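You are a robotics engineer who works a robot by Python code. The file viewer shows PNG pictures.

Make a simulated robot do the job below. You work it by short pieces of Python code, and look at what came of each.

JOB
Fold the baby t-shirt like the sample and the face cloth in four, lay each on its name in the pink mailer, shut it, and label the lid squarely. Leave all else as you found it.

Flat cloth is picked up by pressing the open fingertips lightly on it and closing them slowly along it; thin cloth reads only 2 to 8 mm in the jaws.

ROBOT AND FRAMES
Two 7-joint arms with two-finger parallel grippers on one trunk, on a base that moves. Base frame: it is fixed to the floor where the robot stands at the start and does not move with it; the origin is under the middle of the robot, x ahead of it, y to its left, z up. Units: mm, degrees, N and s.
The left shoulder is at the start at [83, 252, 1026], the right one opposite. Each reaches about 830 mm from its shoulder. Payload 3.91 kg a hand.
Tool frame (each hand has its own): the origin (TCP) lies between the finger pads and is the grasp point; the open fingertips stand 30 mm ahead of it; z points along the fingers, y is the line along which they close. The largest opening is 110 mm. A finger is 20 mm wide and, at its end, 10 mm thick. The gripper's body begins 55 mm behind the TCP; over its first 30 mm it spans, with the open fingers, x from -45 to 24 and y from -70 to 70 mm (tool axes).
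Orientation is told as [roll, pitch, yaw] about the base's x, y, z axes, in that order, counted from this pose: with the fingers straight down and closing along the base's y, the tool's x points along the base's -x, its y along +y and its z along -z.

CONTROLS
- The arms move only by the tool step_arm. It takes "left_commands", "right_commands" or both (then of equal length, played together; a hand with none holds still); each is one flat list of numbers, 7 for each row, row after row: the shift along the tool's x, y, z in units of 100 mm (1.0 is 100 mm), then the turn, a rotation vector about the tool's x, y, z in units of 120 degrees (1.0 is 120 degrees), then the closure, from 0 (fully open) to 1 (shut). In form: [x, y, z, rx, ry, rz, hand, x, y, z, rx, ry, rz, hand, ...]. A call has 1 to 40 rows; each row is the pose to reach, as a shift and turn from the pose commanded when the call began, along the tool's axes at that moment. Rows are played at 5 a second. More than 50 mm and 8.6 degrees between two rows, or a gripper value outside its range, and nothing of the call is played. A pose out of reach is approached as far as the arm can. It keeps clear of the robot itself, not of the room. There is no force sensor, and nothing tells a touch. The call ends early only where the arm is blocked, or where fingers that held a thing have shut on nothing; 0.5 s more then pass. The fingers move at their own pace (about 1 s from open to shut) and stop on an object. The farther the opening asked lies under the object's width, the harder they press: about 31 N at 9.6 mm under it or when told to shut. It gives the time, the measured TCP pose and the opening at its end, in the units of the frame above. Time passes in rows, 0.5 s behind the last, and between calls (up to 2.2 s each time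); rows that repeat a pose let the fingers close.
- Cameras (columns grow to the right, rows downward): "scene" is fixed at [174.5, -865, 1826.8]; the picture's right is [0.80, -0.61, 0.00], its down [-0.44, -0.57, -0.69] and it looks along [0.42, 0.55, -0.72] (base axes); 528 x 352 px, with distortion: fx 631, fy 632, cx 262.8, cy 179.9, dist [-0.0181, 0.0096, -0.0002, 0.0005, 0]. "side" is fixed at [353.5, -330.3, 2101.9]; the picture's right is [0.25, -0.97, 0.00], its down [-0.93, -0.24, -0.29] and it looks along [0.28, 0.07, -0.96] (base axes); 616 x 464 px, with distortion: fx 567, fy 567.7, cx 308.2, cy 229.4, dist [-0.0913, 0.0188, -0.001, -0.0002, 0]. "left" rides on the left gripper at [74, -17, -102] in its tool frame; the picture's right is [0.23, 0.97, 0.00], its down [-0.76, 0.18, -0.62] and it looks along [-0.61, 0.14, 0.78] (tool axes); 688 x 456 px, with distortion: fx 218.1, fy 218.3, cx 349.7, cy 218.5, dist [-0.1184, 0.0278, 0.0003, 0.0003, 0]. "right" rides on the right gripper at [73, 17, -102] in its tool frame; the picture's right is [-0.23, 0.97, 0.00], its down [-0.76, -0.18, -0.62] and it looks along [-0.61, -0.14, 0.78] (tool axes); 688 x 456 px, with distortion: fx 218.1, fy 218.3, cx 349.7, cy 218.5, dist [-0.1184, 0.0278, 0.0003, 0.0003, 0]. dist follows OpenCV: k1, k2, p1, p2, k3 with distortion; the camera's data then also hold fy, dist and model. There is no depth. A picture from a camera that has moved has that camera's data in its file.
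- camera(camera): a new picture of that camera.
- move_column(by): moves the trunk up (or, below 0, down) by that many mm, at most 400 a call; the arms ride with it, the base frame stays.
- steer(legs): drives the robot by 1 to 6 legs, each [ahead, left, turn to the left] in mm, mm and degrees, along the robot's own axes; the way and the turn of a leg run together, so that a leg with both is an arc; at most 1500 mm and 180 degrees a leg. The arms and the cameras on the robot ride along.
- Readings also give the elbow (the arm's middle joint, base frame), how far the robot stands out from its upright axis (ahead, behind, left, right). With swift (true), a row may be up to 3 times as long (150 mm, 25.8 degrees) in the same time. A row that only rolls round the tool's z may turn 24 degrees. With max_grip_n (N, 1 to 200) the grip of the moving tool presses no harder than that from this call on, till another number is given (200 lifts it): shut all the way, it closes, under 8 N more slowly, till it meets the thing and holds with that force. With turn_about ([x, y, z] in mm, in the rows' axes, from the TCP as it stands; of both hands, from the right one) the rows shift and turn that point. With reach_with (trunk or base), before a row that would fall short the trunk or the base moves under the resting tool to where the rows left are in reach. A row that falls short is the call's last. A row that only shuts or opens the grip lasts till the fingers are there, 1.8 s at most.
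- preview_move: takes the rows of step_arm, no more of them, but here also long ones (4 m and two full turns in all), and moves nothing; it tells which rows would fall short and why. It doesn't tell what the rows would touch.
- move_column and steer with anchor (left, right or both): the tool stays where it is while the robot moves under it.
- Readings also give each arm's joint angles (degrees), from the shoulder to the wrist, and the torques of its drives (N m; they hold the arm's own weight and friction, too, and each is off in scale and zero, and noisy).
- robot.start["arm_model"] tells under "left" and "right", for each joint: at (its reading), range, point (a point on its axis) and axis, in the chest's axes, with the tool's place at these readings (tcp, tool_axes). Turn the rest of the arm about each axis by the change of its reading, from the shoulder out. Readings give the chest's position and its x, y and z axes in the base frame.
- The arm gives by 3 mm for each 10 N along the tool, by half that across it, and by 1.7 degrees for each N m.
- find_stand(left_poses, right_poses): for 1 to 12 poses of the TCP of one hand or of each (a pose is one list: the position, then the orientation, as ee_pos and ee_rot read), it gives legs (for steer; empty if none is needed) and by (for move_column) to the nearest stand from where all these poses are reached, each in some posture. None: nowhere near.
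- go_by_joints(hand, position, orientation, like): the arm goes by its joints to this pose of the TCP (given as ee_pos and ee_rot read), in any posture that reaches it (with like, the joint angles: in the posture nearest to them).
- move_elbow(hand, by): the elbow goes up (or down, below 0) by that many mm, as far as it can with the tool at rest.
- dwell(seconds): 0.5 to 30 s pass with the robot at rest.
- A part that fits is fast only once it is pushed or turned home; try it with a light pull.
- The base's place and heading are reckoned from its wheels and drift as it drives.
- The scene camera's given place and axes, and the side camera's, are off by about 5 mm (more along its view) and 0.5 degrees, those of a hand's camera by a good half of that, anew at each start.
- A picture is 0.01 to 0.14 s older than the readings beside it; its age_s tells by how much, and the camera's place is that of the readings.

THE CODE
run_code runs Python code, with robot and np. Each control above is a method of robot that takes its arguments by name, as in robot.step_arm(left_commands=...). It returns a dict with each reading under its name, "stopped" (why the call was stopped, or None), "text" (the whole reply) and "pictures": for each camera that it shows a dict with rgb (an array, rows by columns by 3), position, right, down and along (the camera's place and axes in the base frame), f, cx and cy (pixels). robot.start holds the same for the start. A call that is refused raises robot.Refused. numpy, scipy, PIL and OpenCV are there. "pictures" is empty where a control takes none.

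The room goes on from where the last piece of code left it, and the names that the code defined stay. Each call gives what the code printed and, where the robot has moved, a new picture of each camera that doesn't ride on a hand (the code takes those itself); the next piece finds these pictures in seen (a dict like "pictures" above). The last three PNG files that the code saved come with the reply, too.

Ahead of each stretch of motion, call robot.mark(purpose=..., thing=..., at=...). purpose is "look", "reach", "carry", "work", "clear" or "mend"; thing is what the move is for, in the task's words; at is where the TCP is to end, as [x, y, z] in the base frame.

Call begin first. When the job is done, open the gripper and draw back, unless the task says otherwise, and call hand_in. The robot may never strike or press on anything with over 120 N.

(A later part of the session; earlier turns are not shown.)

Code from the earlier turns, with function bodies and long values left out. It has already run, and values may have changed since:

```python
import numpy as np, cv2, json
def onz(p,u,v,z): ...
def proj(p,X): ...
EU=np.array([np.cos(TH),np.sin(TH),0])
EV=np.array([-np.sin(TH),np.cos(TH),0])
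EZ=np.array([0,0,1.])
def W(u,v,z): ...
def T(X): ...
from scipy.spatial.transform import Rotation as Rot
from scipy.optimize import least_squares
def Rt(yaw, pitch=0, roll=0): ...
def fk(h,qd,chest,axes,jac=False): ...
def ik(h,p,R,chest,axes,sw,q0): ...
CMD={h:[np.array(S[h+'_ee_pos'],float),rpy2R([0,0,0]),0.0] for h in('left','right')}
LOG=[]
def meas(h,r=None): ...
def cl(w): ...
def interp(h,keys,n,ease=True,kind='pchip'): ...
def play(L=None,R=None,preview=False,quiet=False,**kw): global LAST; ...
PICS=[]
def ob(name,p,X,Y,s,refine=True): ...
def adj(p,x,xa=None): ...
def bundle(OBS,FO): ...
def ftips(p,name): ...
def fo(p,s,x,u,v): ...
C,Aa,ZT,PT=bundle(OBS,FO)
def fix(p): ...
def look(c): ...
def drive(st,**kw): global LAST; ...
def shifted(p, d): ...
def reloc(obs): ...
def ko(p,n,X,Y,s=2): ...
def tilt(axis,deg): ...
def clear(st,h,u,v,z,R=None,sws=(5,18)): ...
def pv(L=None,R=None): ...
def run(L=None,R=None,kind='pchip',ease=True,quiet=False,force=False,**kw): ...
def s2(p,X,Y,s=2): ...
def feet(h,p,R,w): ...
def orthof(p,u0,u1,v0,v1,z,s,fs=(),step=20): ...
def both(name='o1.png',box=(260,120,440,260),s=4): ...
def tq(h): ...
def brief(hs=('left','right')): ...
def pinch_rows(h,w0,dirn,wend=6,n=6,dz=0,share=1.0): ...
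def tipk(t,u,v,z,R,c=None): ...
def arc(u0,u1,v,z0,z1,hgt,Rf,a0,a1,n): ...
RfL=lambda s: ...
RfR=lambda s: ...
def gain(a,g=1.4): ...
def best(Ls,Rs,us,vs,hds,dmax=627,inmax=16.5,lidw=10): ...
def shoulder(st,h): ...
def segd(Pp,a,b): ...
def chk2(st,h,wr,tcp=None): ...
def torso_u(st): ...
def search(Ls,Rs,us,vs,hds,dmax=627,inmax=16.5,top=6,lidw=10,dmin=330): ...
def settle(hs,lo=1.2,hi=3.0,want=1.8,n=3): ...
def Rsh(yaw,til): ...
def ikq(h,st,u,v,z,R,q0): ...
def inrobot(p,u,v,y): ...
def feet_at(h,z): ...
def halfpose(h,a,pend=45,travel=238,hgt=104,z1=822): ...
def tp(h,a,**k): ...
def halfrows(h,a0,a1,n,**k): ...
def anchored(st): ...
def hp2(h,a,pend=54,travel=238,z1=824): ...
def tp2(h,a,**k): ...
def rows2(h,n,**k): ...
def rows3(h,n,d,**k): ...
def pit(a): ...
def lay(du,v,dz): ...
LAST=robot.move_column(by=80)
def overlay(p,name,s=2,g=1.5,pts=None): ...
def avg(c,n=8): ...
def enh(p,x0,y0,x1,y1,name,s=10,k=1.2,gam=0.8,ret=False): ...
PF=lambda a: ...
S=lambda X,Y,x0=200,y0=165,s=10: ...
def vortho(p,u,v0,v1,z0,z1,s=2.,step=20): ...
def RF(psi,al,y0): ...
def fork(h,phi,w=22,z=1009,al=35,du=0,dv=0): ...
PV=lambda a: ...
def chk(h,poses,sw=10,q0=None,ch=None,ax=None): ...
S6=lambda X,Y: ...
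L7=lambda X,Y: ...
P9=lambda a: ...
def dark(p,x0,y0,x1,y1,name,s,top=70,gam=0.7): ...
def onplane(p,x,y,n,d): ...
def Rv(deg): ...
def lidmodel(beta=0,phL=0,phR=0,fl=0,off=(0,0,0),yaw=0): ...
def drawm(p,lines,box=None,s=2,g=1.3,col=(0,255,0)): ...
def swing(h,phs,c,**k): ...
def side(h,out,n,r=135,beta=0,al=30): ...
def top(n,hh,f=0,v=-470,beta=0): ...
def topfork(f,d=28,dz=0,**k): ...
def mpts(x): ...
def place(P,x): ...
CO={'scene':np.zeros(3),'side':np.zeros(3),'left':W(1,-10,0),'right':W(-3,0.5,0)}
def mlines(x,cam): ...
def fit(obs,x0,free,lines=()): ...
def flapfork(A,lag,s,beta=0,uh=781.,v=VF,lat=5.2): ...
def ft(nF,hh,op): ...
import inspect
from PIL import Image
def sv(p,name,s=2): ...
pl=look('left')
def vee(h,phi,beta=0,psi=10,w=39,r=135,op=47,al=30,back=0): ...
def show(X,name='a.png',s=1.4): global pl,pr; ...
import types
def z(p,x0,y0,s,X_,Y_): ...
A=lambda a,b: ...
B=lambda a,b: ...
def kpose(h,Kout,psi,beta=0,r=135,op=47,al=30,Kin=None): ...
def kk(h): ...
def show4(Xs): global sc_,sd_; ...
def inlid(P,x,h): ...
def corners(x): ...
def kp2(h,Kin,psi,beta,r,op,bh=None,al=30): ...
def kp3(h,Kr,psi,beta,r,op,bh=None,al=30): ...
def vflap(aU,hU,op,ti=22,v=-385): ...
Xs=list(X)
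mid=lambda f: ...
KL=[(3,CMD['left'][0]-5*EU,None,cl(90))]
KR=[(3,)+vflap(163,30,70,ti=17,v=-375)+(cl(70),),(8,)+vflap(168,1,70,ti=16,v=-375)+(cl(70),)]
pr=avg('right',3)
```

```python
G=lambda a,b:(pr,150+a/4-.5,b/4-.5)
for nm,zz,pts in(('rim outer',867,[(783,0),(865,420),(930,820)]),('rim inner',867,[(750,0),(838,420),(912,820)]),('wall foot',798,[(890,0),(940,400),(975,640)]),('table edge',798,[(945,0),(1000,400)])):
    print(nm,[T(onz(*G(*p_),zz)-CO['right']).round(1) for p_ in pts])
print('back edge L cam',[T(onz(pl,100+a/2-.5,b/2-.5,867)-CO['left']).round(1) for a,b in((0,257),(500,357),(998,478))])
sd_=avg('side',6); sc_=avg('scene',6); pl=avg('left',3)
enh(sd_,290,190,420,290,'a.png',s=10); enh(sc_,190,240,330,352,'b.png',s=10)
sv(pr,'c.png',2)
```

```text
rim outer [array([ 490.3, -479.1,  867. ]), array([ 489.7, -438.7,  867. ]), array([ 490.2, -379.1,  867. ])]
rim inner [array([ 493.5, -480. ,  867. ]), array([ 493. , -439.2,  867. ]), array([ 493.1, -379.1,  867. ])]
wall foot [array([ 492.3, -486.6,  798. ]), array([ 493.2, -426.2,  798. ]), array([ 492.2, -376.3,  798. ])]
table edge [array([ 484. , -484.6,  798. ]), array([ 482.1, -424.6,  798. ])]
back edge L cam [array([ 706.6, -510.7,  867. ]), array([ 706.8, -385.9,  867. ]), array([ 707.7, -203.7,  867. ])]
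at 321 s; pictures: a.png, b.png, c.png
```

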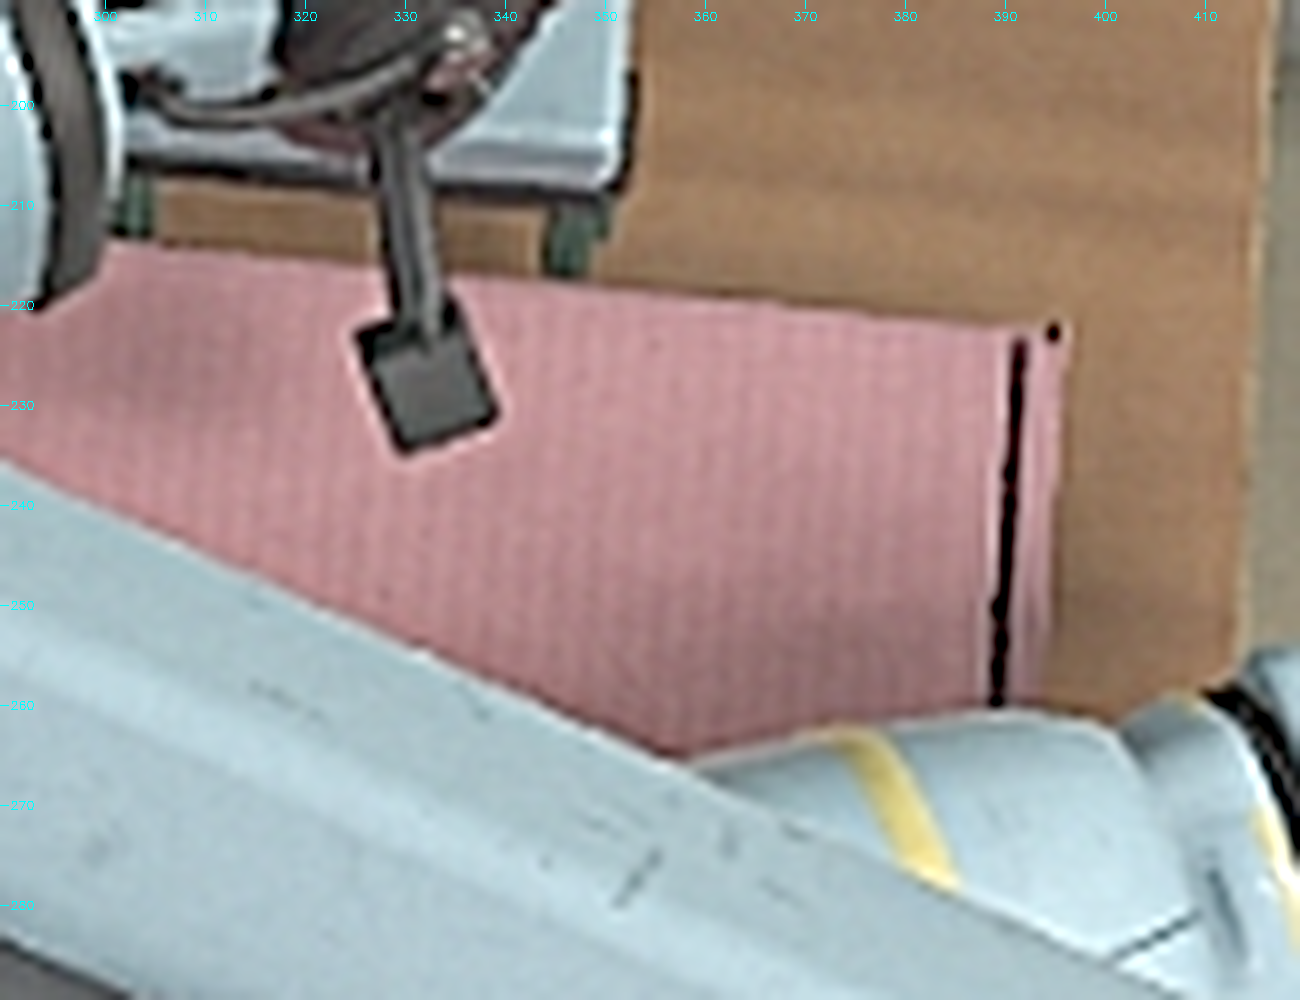

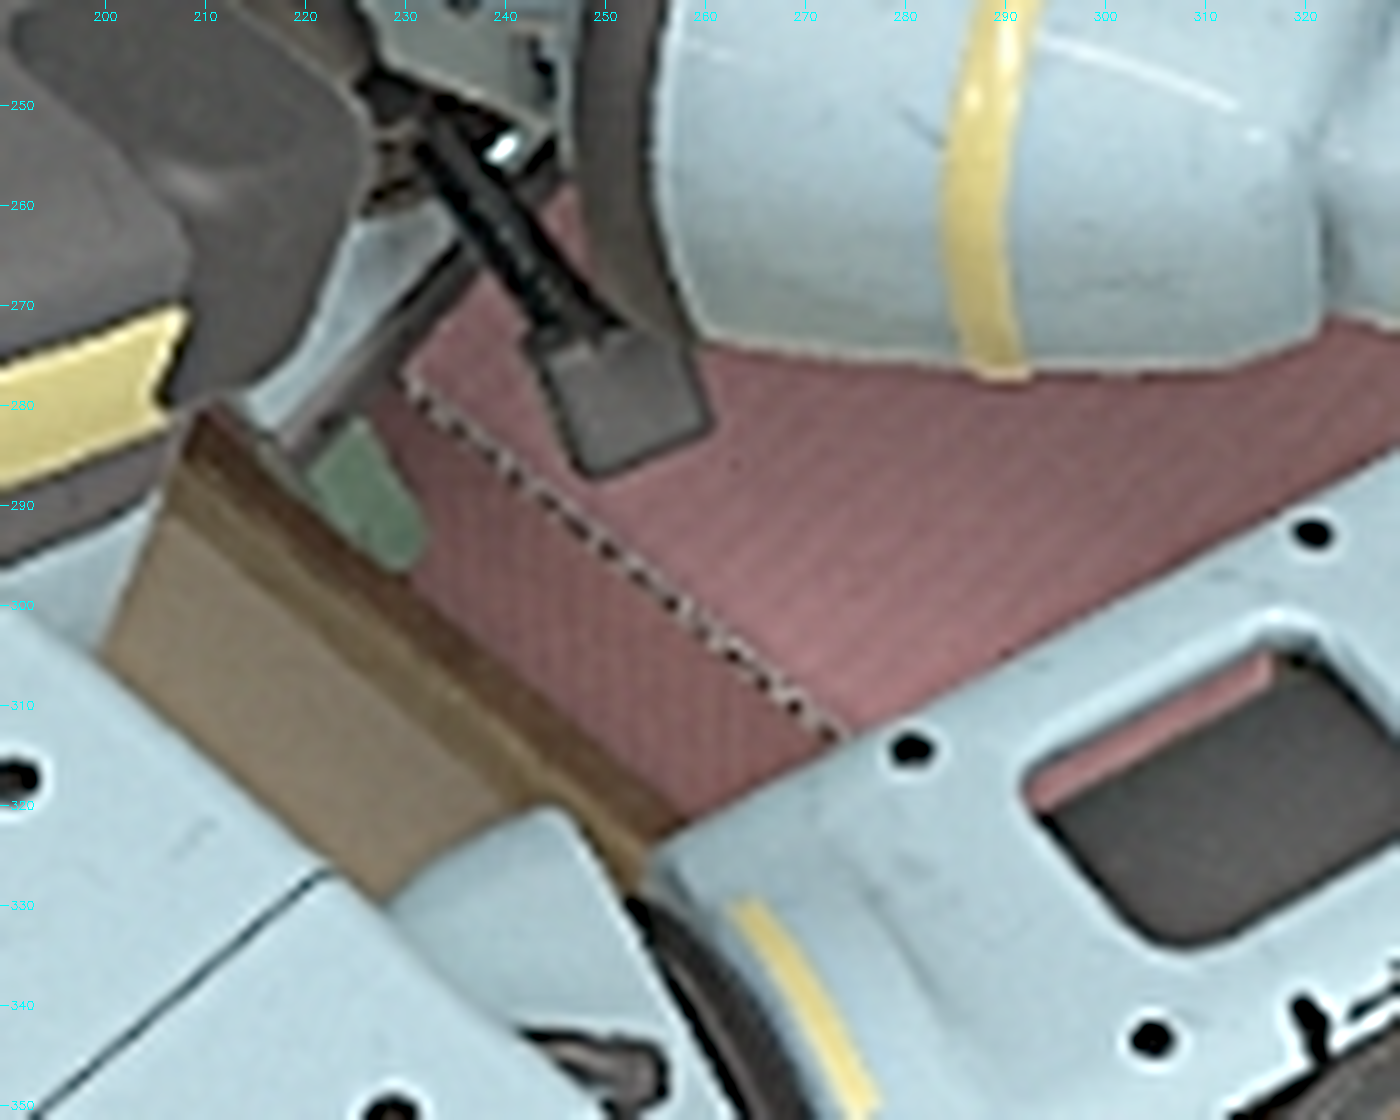

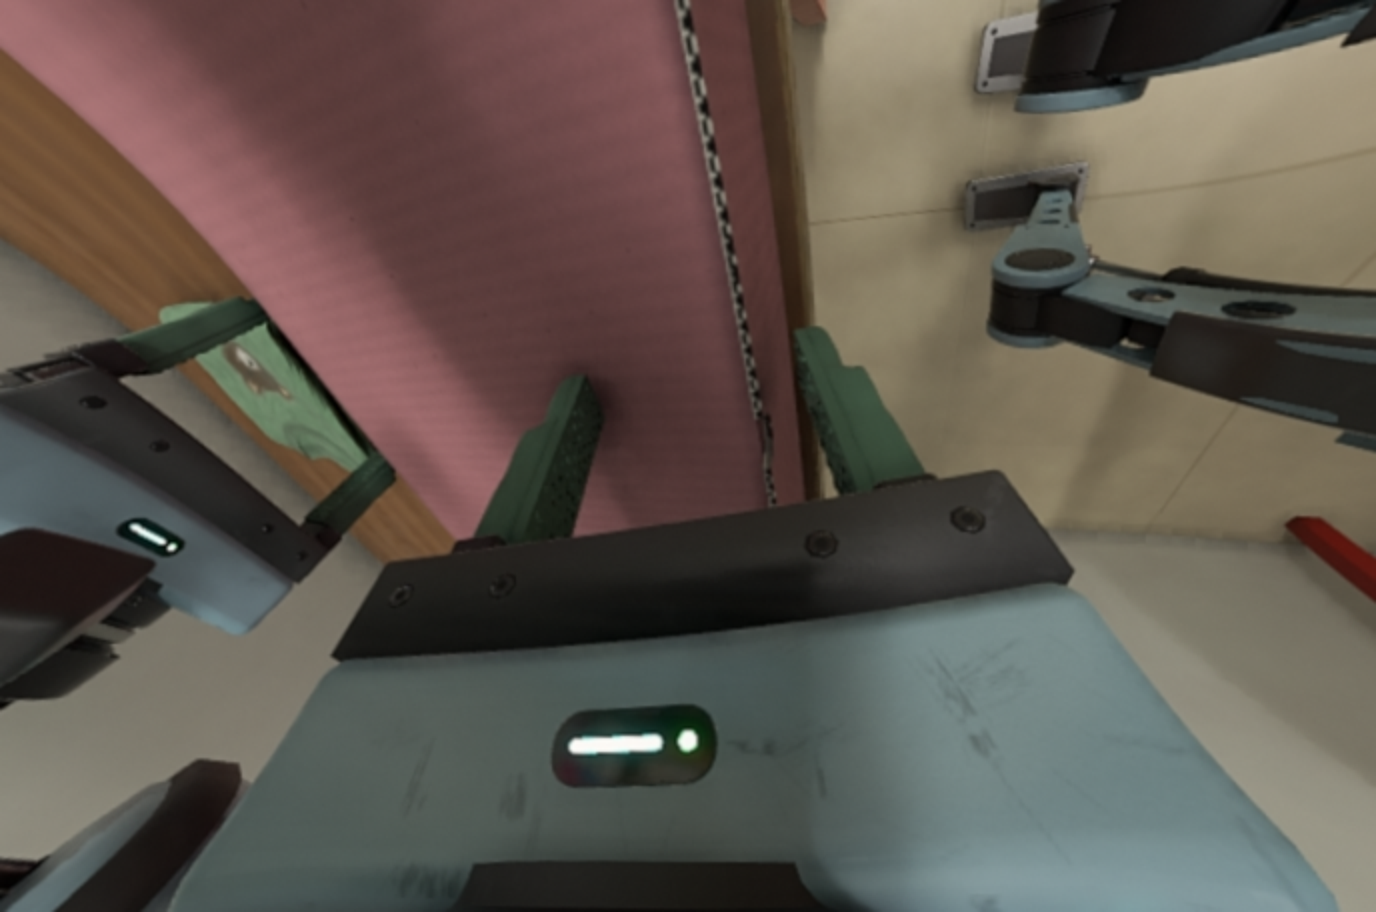

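```python
def LH(psi,th=0,tv=0):
    """left hand, jaws one above the other, camera on the right; heading psi, pitched down th about its own axis and tv about v"""
    z_=np.cos(np.radians(psi))*EU+np.sin(np.radians(psi))*EV; y_=-EZ; x_=np.cross(y_,z_)
    R=np.c_[x_,y_,z_]; return tilt(EV,tv)@tilt(-x_,th)@R
Rg=LH(8,0,4); print(T(Rg[:,2]*100),T(Rg[:,0]*100))
tg=W(961,239,872.5)+CO['left']
pg=tg-30*Rg[:,2]
q_=chk('left',[(W(735,-330,960),Rt(0)),(pg-70*Rg[:,2]+40*EZ,Rg),(pg,Rg)])
print({k:T(v).round(1) for k,v in PT.items() if k.startswith('l')})
print(robot.start['arm_model']['left']['range'])
ch=np.array(LAST['chest position'])-110*EU
Rp=LH(8,0,14)
chk('left',[(W(590,-364,897),Rp)],q0=q_,ch=ch)
enh(sd_,55,45,135,115,'a.png',s=14)
```

```text
[98.8 13.9 -6.9] [ 13.9 -99.   -1. ]
l [ 735. -330.  960.] (array([ 130.,    7.,  -97.,   70.,  -79.,   88., -118.]), np.float64(0.1), array([ 567.,  -71., 1153.]), 559)
l [863.2 215.1 919.4] (array([  98.,   66.,  -89.,   76., -223.,   24.,   42.]), np.float64(0.1), array([ 387.,  213., 1040.]), 540)
l [932.4 224.8 874.6] (array([  97.,   48.,  -89.,   44., -257.,   19.,   79.]), np.float64(0.1), array([ 463.,  147., 1004.]), 616)
{'lFL': array([1053.9,  277.1,  873.8]), 'lFR': array([1054.4,  201.7,  873.2]), 'lNL': array([940.7, 277.2, 872.2]), 'lNR': array([940.7, 201.3, 871.4]), 'line': array([ 747.7, -366.7,  800. ])}
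[[-66.0, 170.0], [-23.0, 147.0], [-147.0, 147.0], [2.0, 144.0], [-164.0, 164.0], [-115.0, 115.0], [-172.0, 172.0]]
l [ 590. -364.  897.] (array([ 114.,    0., -112.,  103., -349., -107.,  204.]), np.float64(0.1), array([ 457., -106., 1052.]), 446)
at 321 s; pictures: a.png
```

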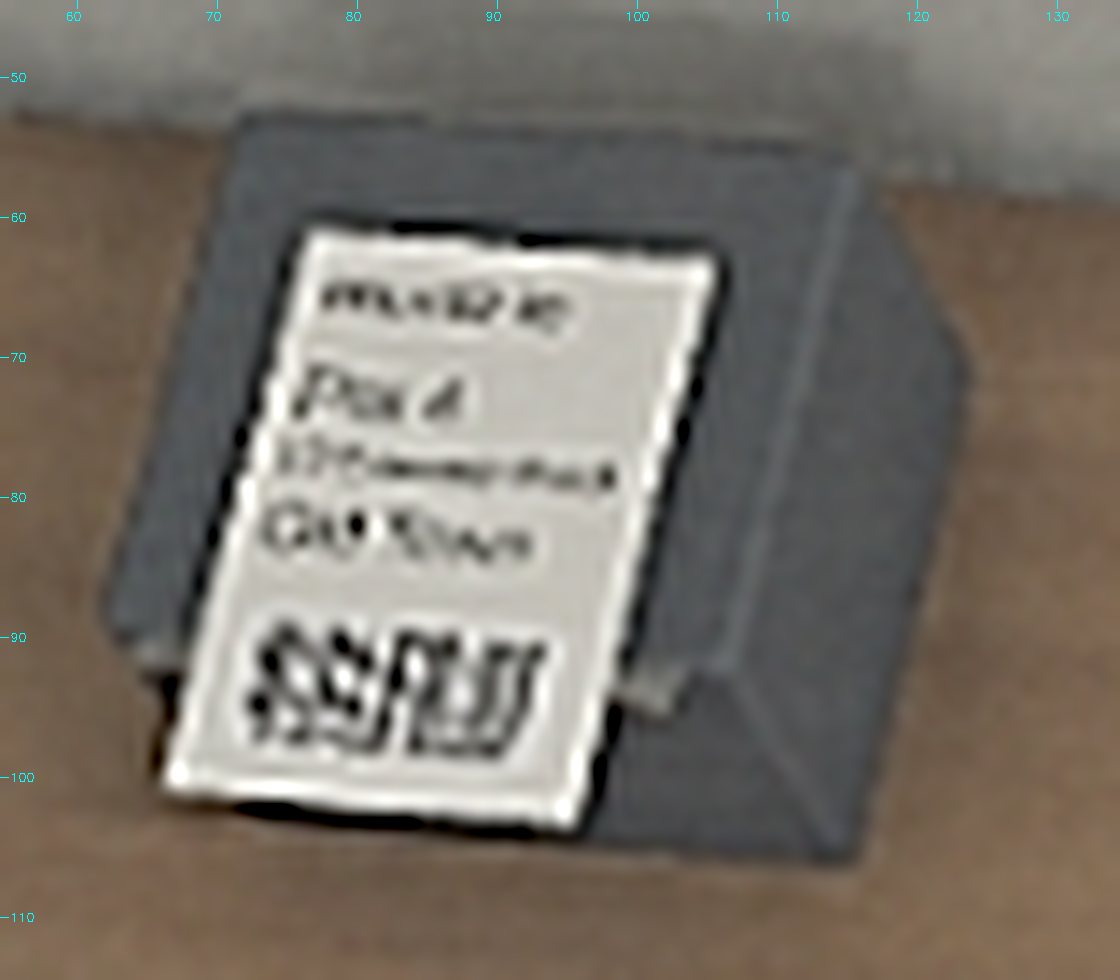

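```python
Hh=lambda a,b:(sd_,55+a/14-.5,45+b/14-.5)
for nm,p_,zz in(('bar R front',(668,713),870),('bar R back',(697,667),870),('bar L front',(133,672),870),('lab NR',(578,828),872),('lab NL',(163,793),872),('lab FR',(716,252),873),('lab FL',(305,225),873),('top FR',(735,665),870),('foot FR',(858,860),798)):
    print(nm,T(onz(*Hh(*p_),zz)).round(1))
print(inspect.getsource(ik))
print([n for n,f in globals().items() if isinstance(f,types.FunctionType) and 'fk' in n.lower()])
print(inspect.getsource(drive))
for r_ in LOG[-16:]:
    print(r_['clock'],list(r_['pictures'].keys()))
```

```text
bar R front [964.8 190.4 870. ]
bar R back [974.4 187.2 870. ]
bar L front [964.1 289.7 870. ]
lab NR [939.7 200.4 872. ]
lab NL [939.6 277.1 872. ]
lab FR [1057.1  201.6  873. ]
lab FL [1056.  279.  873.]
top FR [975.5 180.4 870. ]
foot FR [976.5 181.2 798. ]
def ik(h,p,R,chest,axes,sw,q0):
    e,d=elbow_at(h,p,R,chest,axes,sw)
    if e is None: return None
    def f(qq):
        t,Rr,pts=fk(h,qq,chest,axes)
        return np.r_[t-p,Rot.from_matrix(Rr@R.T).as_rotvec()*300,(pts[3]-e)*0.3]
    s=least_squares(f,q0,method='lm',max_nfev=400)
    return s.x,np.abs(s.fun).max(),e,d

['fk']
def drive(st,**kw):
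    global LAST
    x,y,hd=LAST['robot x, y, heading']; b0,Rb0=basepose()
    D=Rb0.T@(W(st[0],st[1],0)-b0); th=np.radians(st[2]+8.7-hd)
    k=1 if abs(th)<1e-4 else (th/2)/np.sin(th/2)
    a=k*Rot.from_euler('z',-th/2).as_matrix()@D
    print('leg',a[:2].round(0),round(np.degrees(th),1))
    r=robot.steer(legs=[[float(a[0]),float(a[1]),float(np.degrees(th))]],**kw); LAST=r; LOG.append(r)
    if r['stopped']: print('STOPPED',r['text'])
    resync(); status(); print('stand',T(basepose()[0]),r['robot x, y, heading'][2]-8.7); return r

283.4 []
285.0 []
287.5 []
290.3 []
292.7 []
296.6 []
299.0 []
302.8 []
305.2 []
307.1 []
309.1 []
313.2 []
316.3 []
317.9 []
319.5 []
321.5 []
at 321 s; pictures: none, as the robot has not moved
```

```python
ch=np.array(LAST['chest position']); ax=np.array(LAST['chest axes'])
tg=W(958,239,872.5)+CO['left']; pg=tg-30*Rg[:,2]
ppre=pg-50*Rg[:,2]
qn=np.array(LAST['left_joint angles'],float)
qa=ik('left',CMD['left'][0]+60*EZ+8*EU,CMD['left'][1],ch,ax,0,qn)[0]
for sw in(-10,0,10):
    o=ik('left',ppre,Rg,ch,ax,sw,np.array([97,55,-89,60,-60,-20,-120.])); print(sw,o[0].round(0),o[1],T(o[2]).round(0),o[3])
qb=ik('left',ppre-15*Rg[:,2]+25*EZ,Rg,ch,ax,0,np.array([97,55,-89,60,-60,-20,-120.]))[0]
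KL=[(3,CMD['left'][0]+55*EZ+8*EU,CMD['left'][1],cl(80))]
for i,f in enumerate((0.15,0.35,0.55,0.75,0.9)):
    t_,R_,_=fk('left',qa+(qb-qa)*f,ch,ax); print(T(t_).round(0))
    KL.append(((6,10,14,18,21)[i],t_,R_,cl(80-55*f)))
KL.append((25,ppre,Rg,cl(30)))
play(L=interp('left',KL,25),preview=True)
```

```text
-10 [  74.   56.  -53.   66.  -54.  -14. -146.] 0.1086429810115419 [392. 184. 965.] 569.0448959698537
0 [  83.   59.  -69.   66.  -56.  -19. -134.] 0.1043610346613832 [399. 191. 990.] 569.0448959698537
10 [  93.   60.  -86.   66.  -56.  -24. -126.] 0.09795548084962888 [ 409.  194. 1014.] 569.0448959698537
[ 770. -375.  903.]
[ 829. -317.  890.]
[ 888. -202.  887.]
[915. -31. 886.]
[897. 117. 893.]
steps [(np.float64(54.6), np.float64(8.9))] every row is in reach
at 321 s; pictures: scene, side
```

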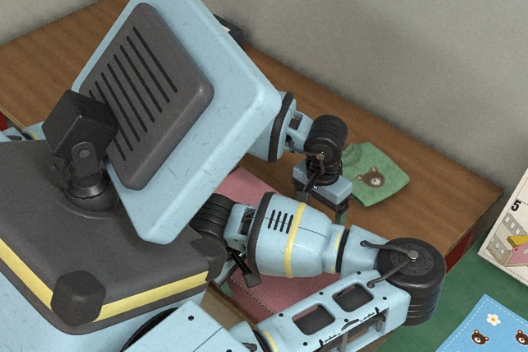

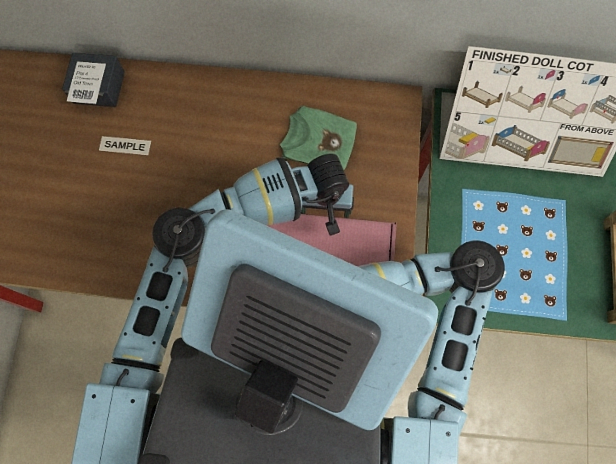

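```python
KL=[(3,CMD['left'][0]+55*EZ+8*EU,CMD['left'][1],cl(80))]
for t,f,dz,du in((6,0.15,50,0),(10,0.35,62,-5),(14,0.55,58,-12),(19,0.75,45,-20),(23,0.9,22,-18)):
    t_,R_,_=fk('left',qa+(qb-qa)*f,ch,ax); KL.append((t,t_+dz*EZ+du*EU,R_,cl(80-55*f)))
KL.append((27,ppre,Rg,cl(30)))
p0,Rr0=CMD['right'][0].copy(),CMD['right'][1].copy()
KR=[(3,p0-2*EZ,Rr0,cl(70)),(11,p0-2*EZ+52*EU+6*EV,Rr0,cl(70)),(14,p0+14*EZ+51*EU+6*EV,Rr0,cl(70))]
robot.mark(purpose='work',thing='mailer (press lid home, slide it back to its place); left hand reaches for the label',at=list(map(float,KR[-1][1])))
r=run(L=KL,R=KR)
Xs=[0,-2,0.3,90,90,90,90,0]
pl=avg('left',3); pr=avg('right',3)
Image.fromarray(drawm(pr,mlines(Xs,'right'),(100,0,550,300),3)).save('b.png'); sv(pl,'c.png',2)
```

```text
left T [880.1 217.1 876.9] dev [ 0.1 -0.8 -1.1] rotdev [ 0.   0.1 -0.3] w 29.4 elb [389. 132. 890.] q [59.4, 40.5, -10.9, 66.0, -140.3, 8.4, -89.8] tq [12.66, 10.1, 5.05, 6.5, 0.01, -0.71, 0.07]
right T [ 556.6 -378.   897.2] dev [ 1.3 -0.2 -2. ] rotdev [-0.1 -0.2 -0.1] w 70.5 elb [ 556. -682. 1091.] q [118.8, 22.2, -92.8, 127.6, 71.6, -92.4, 15.0] tq [21.86, -0.04, 6.95, 1.06, -0.08, -0.2, 0.14]
t 328.5 base [214.6, -303.1, 8.6] out [740.0, 300.0, 590.0, 410.0] chest [267.4, -295.0, 1108.6] stopped None
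at 328 s; pictures: scene, side, b.png, c.png
```

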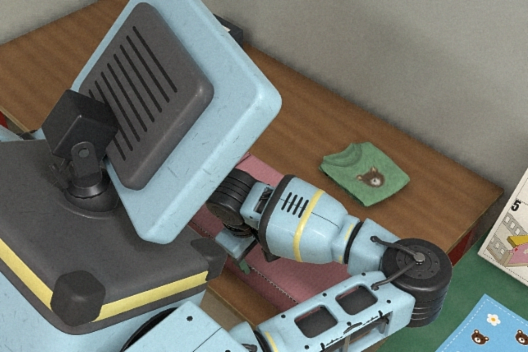

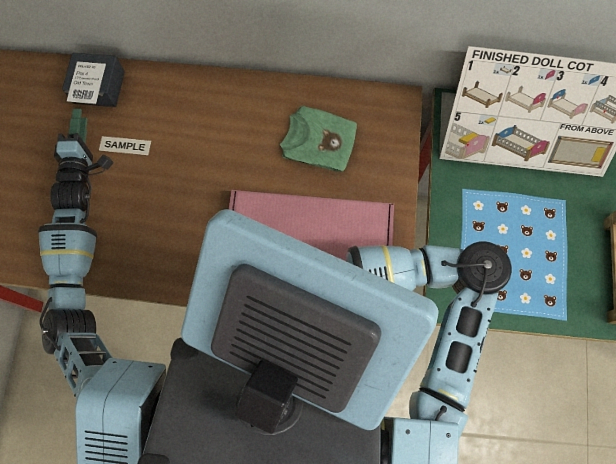

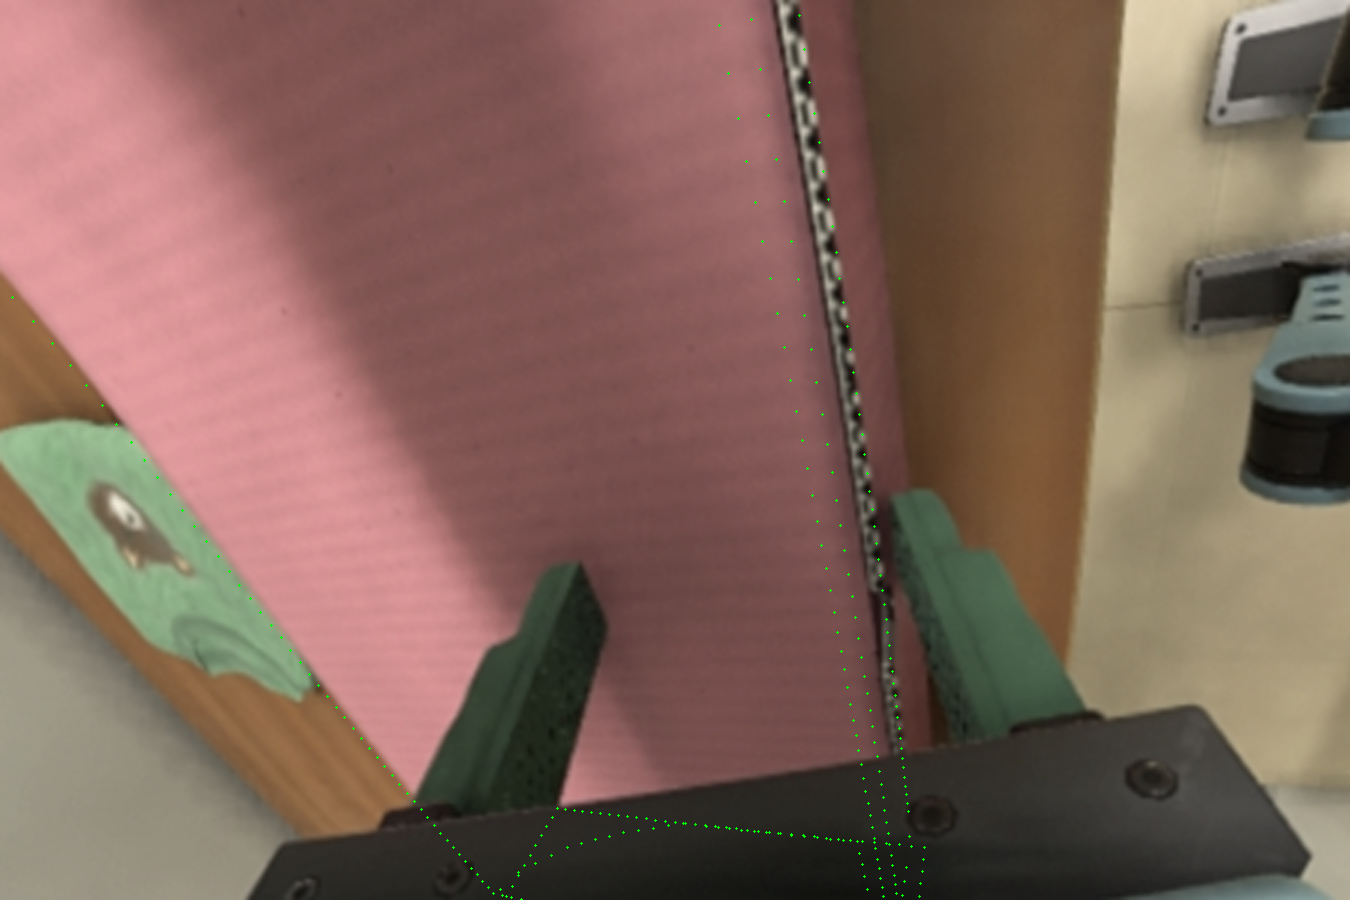

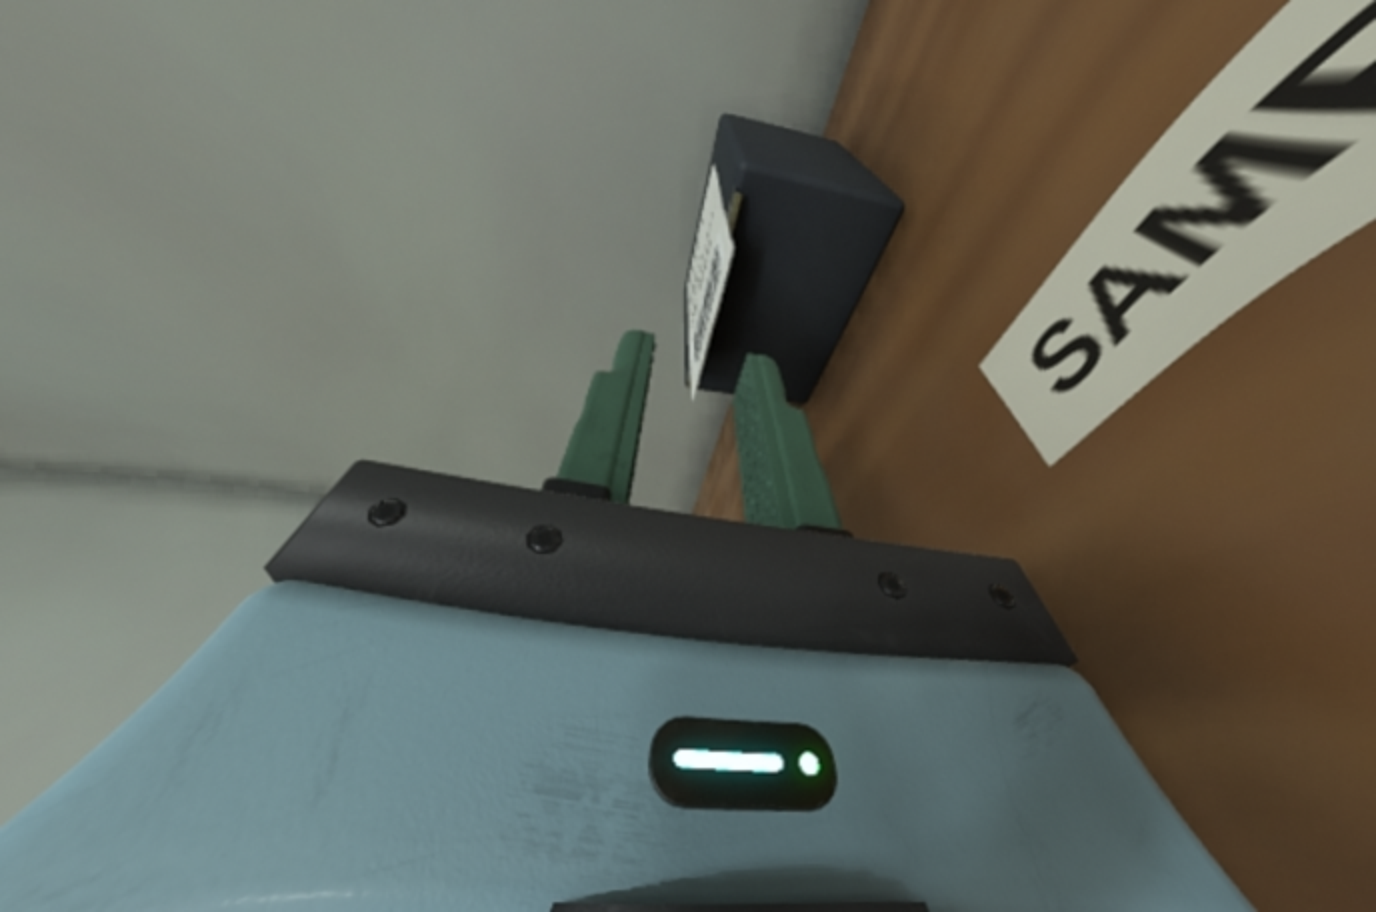

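```python
enh(pl,320,60,400,215,'a.png',s=8,k=0.6,gam=0.7)
sd_=avg('side',6); enh(sd_,50,50,130,175,'b.png',s=9)
for k_ in('lNR','lNL','lFR','lFL'): print(k_,proj(pl,PT[k_]+CO['left']).round(1))
```

```text
lNR [[360.8 122.3]]
lNL [[338.5 202.4]]
lFR [[350.8  79.8]]
lFL [[337.  142.3]]
at 328 s; pictures: a.png, b.png
```

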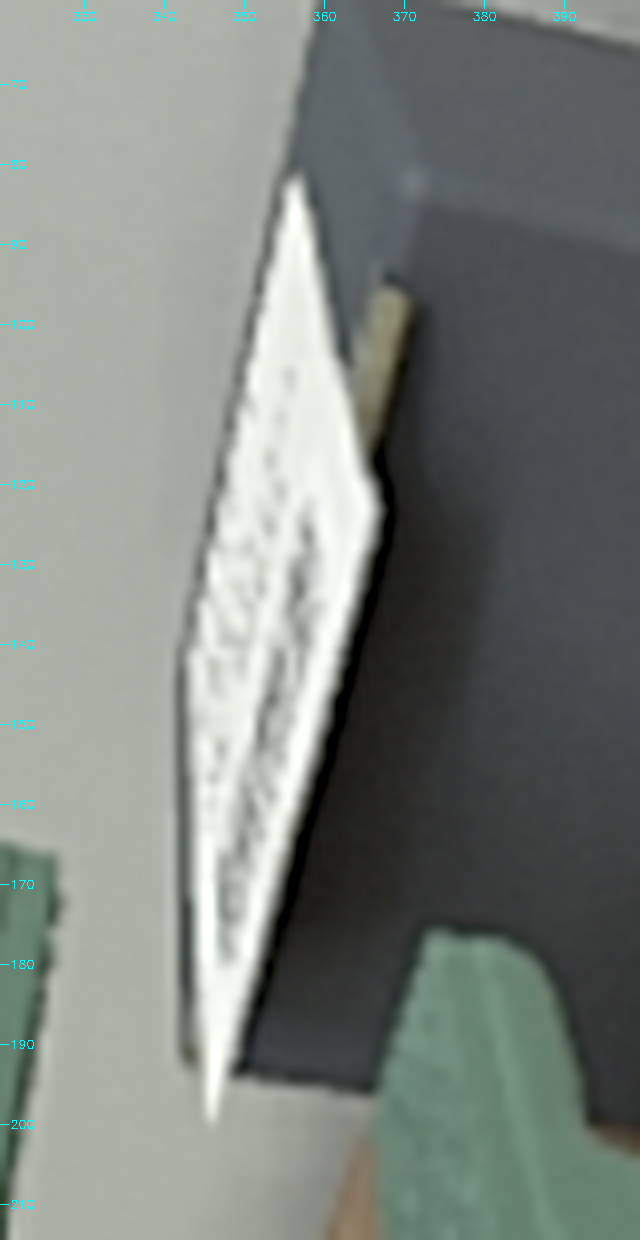

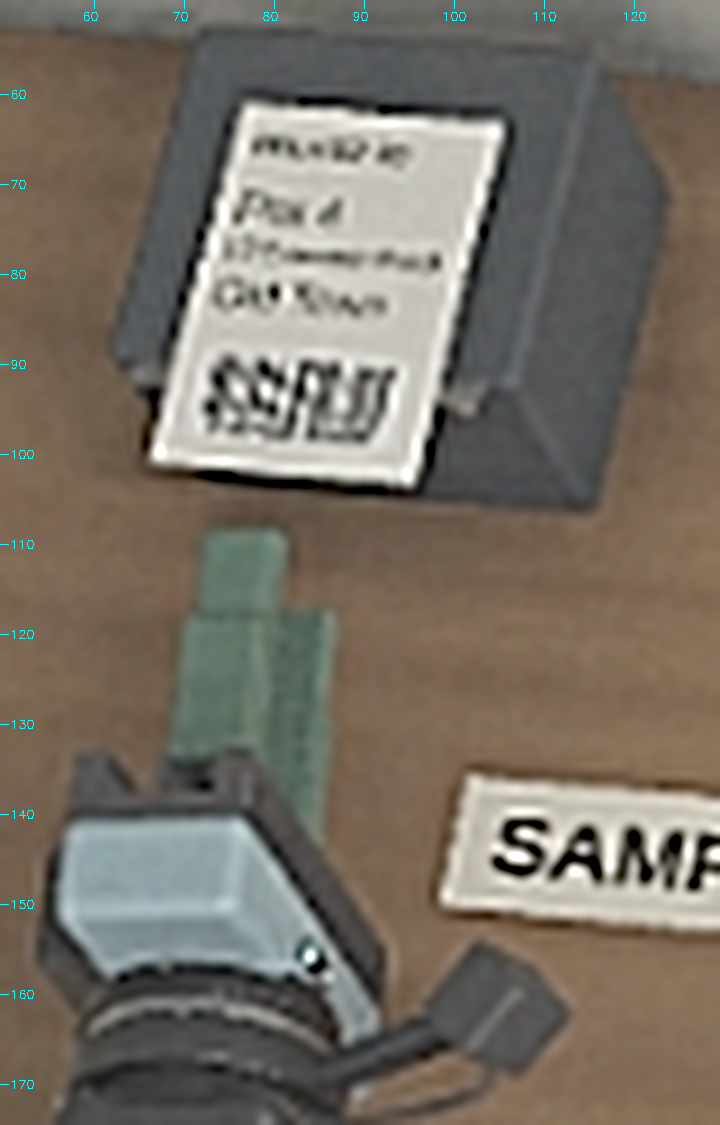

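```python
C=lambda a,b:(320+a/8-.5,60+b/8-.5)
ob=np.array([C(381,508),C(213,1125),C(297,172),C(184,655)])
LW,LL=76.3,115.5
loc=np.array([[0,-LW/2,0],[0,LW/2,0],[LL,-LW/2,0],[LL,LW/2,0]])
Bm=np.c_[EU,EV,EZ]
def lab(x): return W(*x[:3])+loc@(Bm@Rot.from_euler('xyz',x[3:6],degrees=True).as_matrix()).T
for wgt in (10,0.7):
    s_=least_squares(lambda x:np.r_[(proj(pl,lab(x))-ob).ravel(),x[3:6]*wgt],[940,229,872,0,0,0]); print(s_.x.round(1),s_.fun.round(1))
xl=s_.x
p,R=meas('left'); print('tips',T(p+30*R[:,2]))
# the fingertips as the camera sees them
for s in(-1,1): print(proj(pl,p+30*R[:,2]+10*R[:,0]+s*LAST['left_width']/2*R[:,1]).round(1))
print('upper fingertip in side cam',T(onz(sd_,50+245/9-.5,50+528/9-.5,875+25)))
print('bar',T(onz(pl,*C(392,288),xl[2])))
```

```text
[949.4 231.8 865.3  -0.   -0.   -0. ] [ 0.2 -0.2 -0.9 -0.1  0.3  0.1  0.5  0.4 -0.1 -0.1 -0.1]
[ 9.497e+02  2.320e+02  8.649e+02 -4.000e-01 -4.000e-01 -2.000e-01] [ 0.3  0.  -0.4 -0.1 -0.2 -0.1  0.4  0.2 -0.3 -0.3 -0.1]
tips [909.7 221.1 874.8]
[[328.8 166.2]]
[[373.7 175.7]]
upper fingertip in side cam [908.7 231.1 900. ]
bar [975.1 182.1 864.9]
at 328 s; pictures: none, as the robot has not moved
```

```python
Rg=LH(8,0,3); tg=W(964,232,866); pg=tg-30*Rg[:,2]
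KL=[(3,pg-26*Rg[:,2]+0.5*EZ,Rg,cl(24)),(6,pg,Rg,cl(16))]
robot.mark(purpose='reach',thing='label',at=list(map(float,pg)))
r=run(L=KL)
pl=avg('left',3); a_=enh(pl,300,60,420,260,'a.png',s=6,k=0.6,gam=0.7,ret=True)
sd_=avg('side',6); b_=enh(sd_,50,50,130,170,'b.png',s=10,ret=True)
Image.fromarray(np.hstack([a_,b_])).save('a.png')
```

```text
left T [935.  226.7 867. ] dev [ 0.7 -1.1 -0.6] rotdev [-0.1  0.1 -0.2] w 15.4 elb [458. 125. 954.] q [82.2, 41.7, -47.5, 39.3, -131.3, -8.8, -78.1] tq [15.68, 7.42, 4.7, 4.0, 0.09, -0.68, -0.01]
right T [ 556.7 -378.   897.4] dev [ 1.4 -0.2 -1.8] rotdev [-0.1 -0.2 -0.1] w 70.5 elb [ 556. -682. 1091.] q [118.8, 22.2, -92.7, 127.6, 71.7, -92.4, 15.0] tq [21.34, 0.87, 6.68, 0.68, -0.21, -0.15, 0.06]
t 330.2 base [214.6, -303.1, 8.6] out [800.0, 300.0, 600.0, 410.0] chest [267.5, -295.0, 1108.5] stopped None
Traceback (most recent call last):
  File "code164", line 5, in <module>
    pl=avg('left',3); a_=enh(pl,300,60,420,260,'a.png',s=6,k=0.6,gam=0.7,ret=True)
  File "code77", line 2, in avg
    ps_=[look(c) for _ in range(n)]; p=dict(ps_[-1]); p['rgbf']=np.mean([x['rgb'].astype(float) for x in ps_],0); p['rgb']=p['rgbf'].round().astype(np.uint8); return p
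         ~~~~^^^
  File "code15", line 13, in look
    def look(c): return fix(cam(c))
                        ~~~^^^^^^^^
  File "code15", line 12, in fix
    o=adj(p,C[CAMS.index(p['name'])]); return o
            ~^^^^^^^^^^^^^^^^^^^^^^^
TypeError: 'function' object is not subscriptable
at 330 s; pictures: scene, side
```

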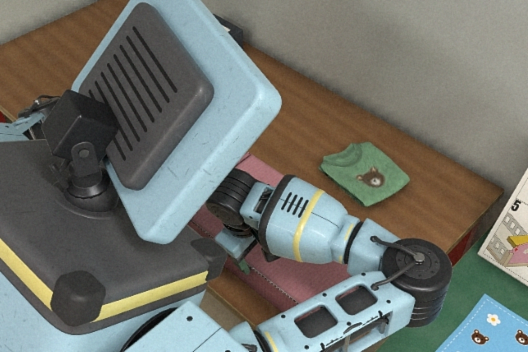

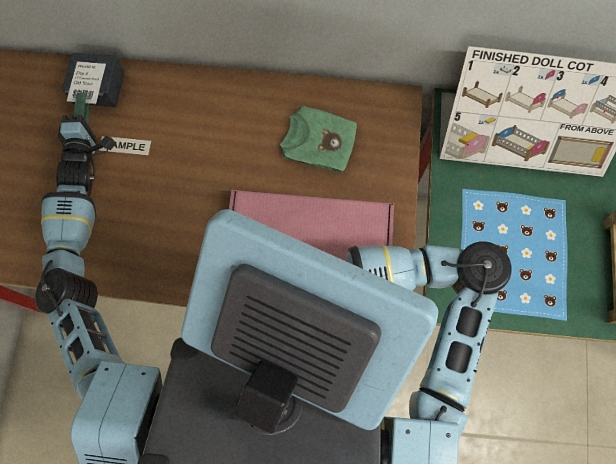

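```python
def recov(pf):
    raw=[x for x in PICS if x['name']==pf['name'] and x['rd'] is pf['rd']][-1]
    B0=np.array([raw['right'],raw['down'],raw['along']]).T; B1=np.array([pf['right'],pf['down'],pf['along']]).T
    return np.r_[np.linalg.solve(B0,pf['position']-np.array(raw['position'])),np.degrees(Rot.from_matrix(np.linalg.solve(B0,B1)).as_rotvec())]
C=np.array([recov(x) for x in(sc_,sd_,pl,pr)]); print(C.round(2))
pl=avg('left',3); a_=enh(pl,300,60,420,260,'a.png',s=6,k=0.6,gam=0.7,ret=True)
sd_=avg('side',6); b_=enh(sd_,50,50,130,170,'b.png',s=10,ret=True)
Image.fromarray(np.hstack([a_,b_])).save('a.png')
```

```text
[[-1.56  1.23  2.49 -0.09  0.56 -0.22]
 [ 6.51 -0.63  2.1   0.06  0.29 -0.23]
 [ 1.91 -1.22  6.76 -0.09 -0.08  0.1 ]
 [ 2.52 -2.91 -0.18 -0.22  0.23 -0.09]]
at 330 s; pictures: a.png
```

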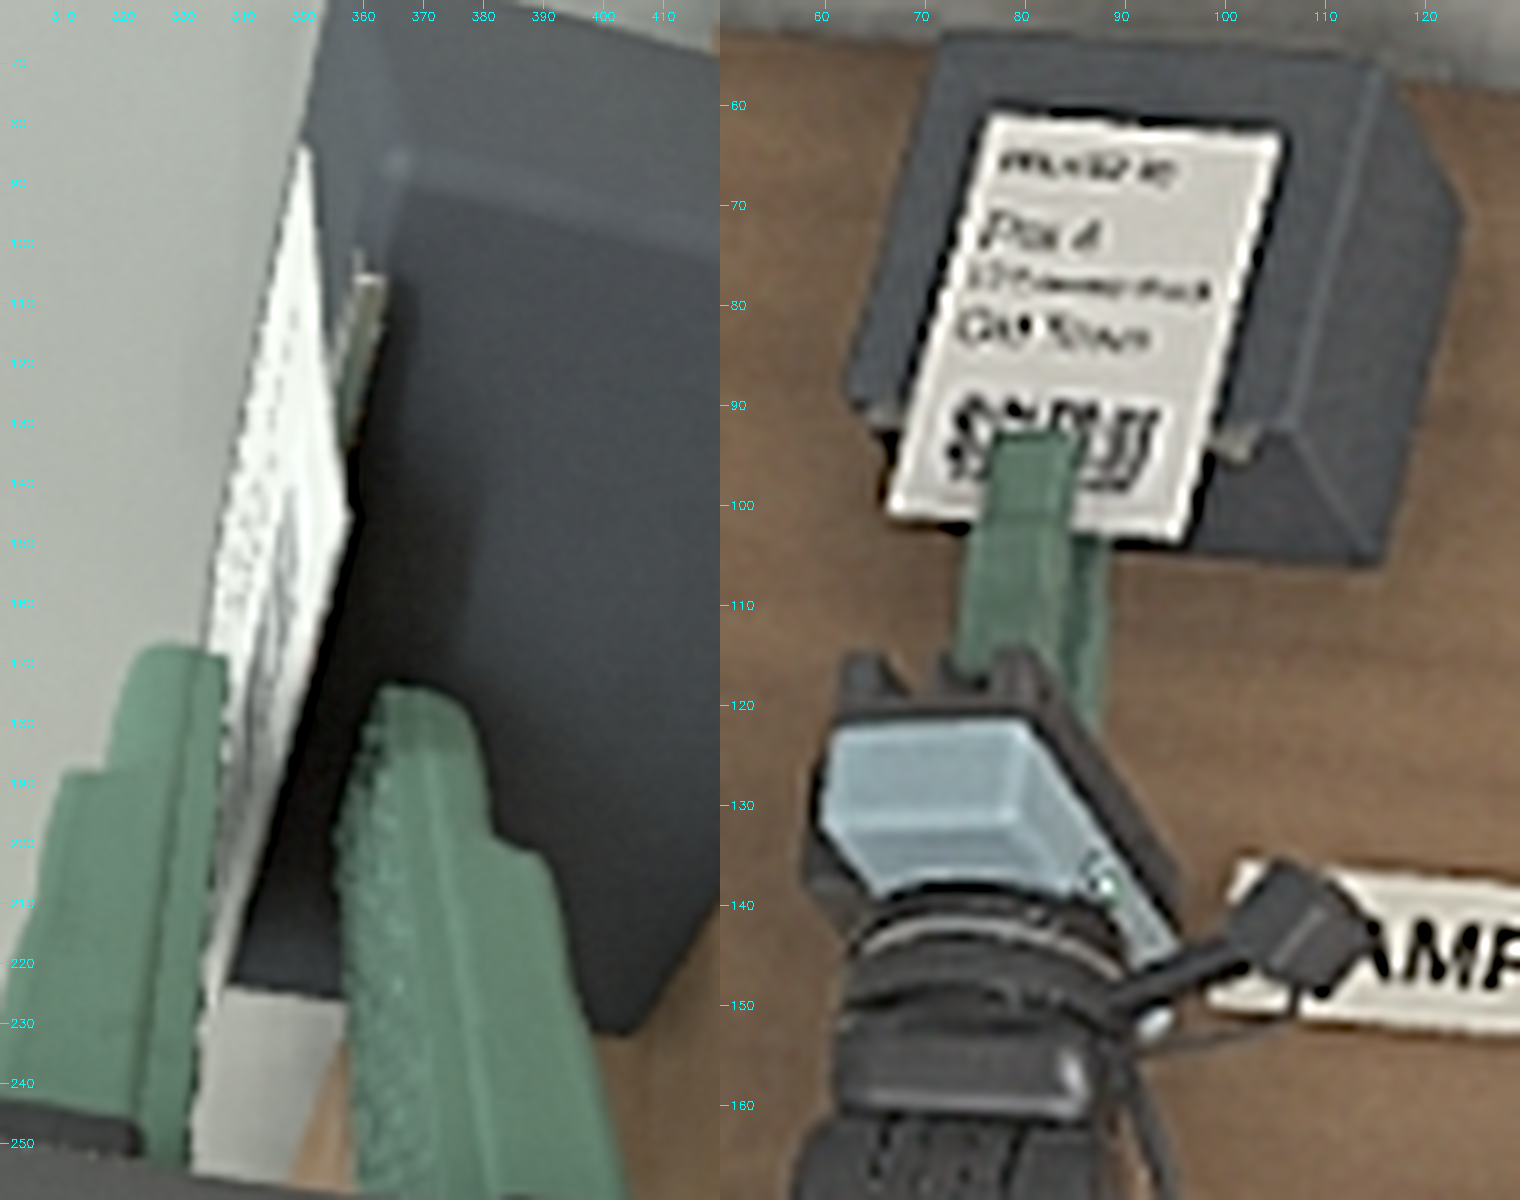

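```python
robot.mark(purpose='reach',thing='label',at=list(map(float,CMD['left'][0])))
r=play(L=[(CMD['left'][0],CMD['left'][1],1.0)],max_grip_n=20)
pl=avg('left',3); a_=enh(pl,300,60,420,260,'a.png',s=6,k=0.6,gam=0.7,ret=True)
sd_=avg('side',6); b_=enh(sd_,50,50,130,170,'b.png',s=10,ret=True)
Image.fromarray(np.hstack([a_,b_])).save('a.png')
```

```text
left T [935.1 226.7 871. ] dev [ 0.8 -1.1  3.4] rotdev [-0.  -1.  -0.3] w 0.0 elb [458. 124. 954.] q [82.3, 41.6, -47.4, 39.1, -131.3, -9.9, -78.0] tq [12.28, 6.74, 2.58, 1.84, 0.02, 0.34, 0.04]
right T [ 556.5 -378.4  897.4] dev [ 1.2 -0.6 -1.8] rotdev [-0.1 -0.3 -0.1] w 70.5 elb [ 556. -682. 1091.] q [118.8, 22.2, -92.8, 127.6, 71.7, -92.4, 15.0] tq [21.9, 0.41, 6.79, 0.46, -0.14, -0.21, 0.07]
t 331.2 base [214.6, -303.1, 8.6] out [800.0, 300.0, 600.0, 410.0] chest [267.1, -295.4, 1108.6] stopped None
at 331 s; pictures: scene, side, a.png
```

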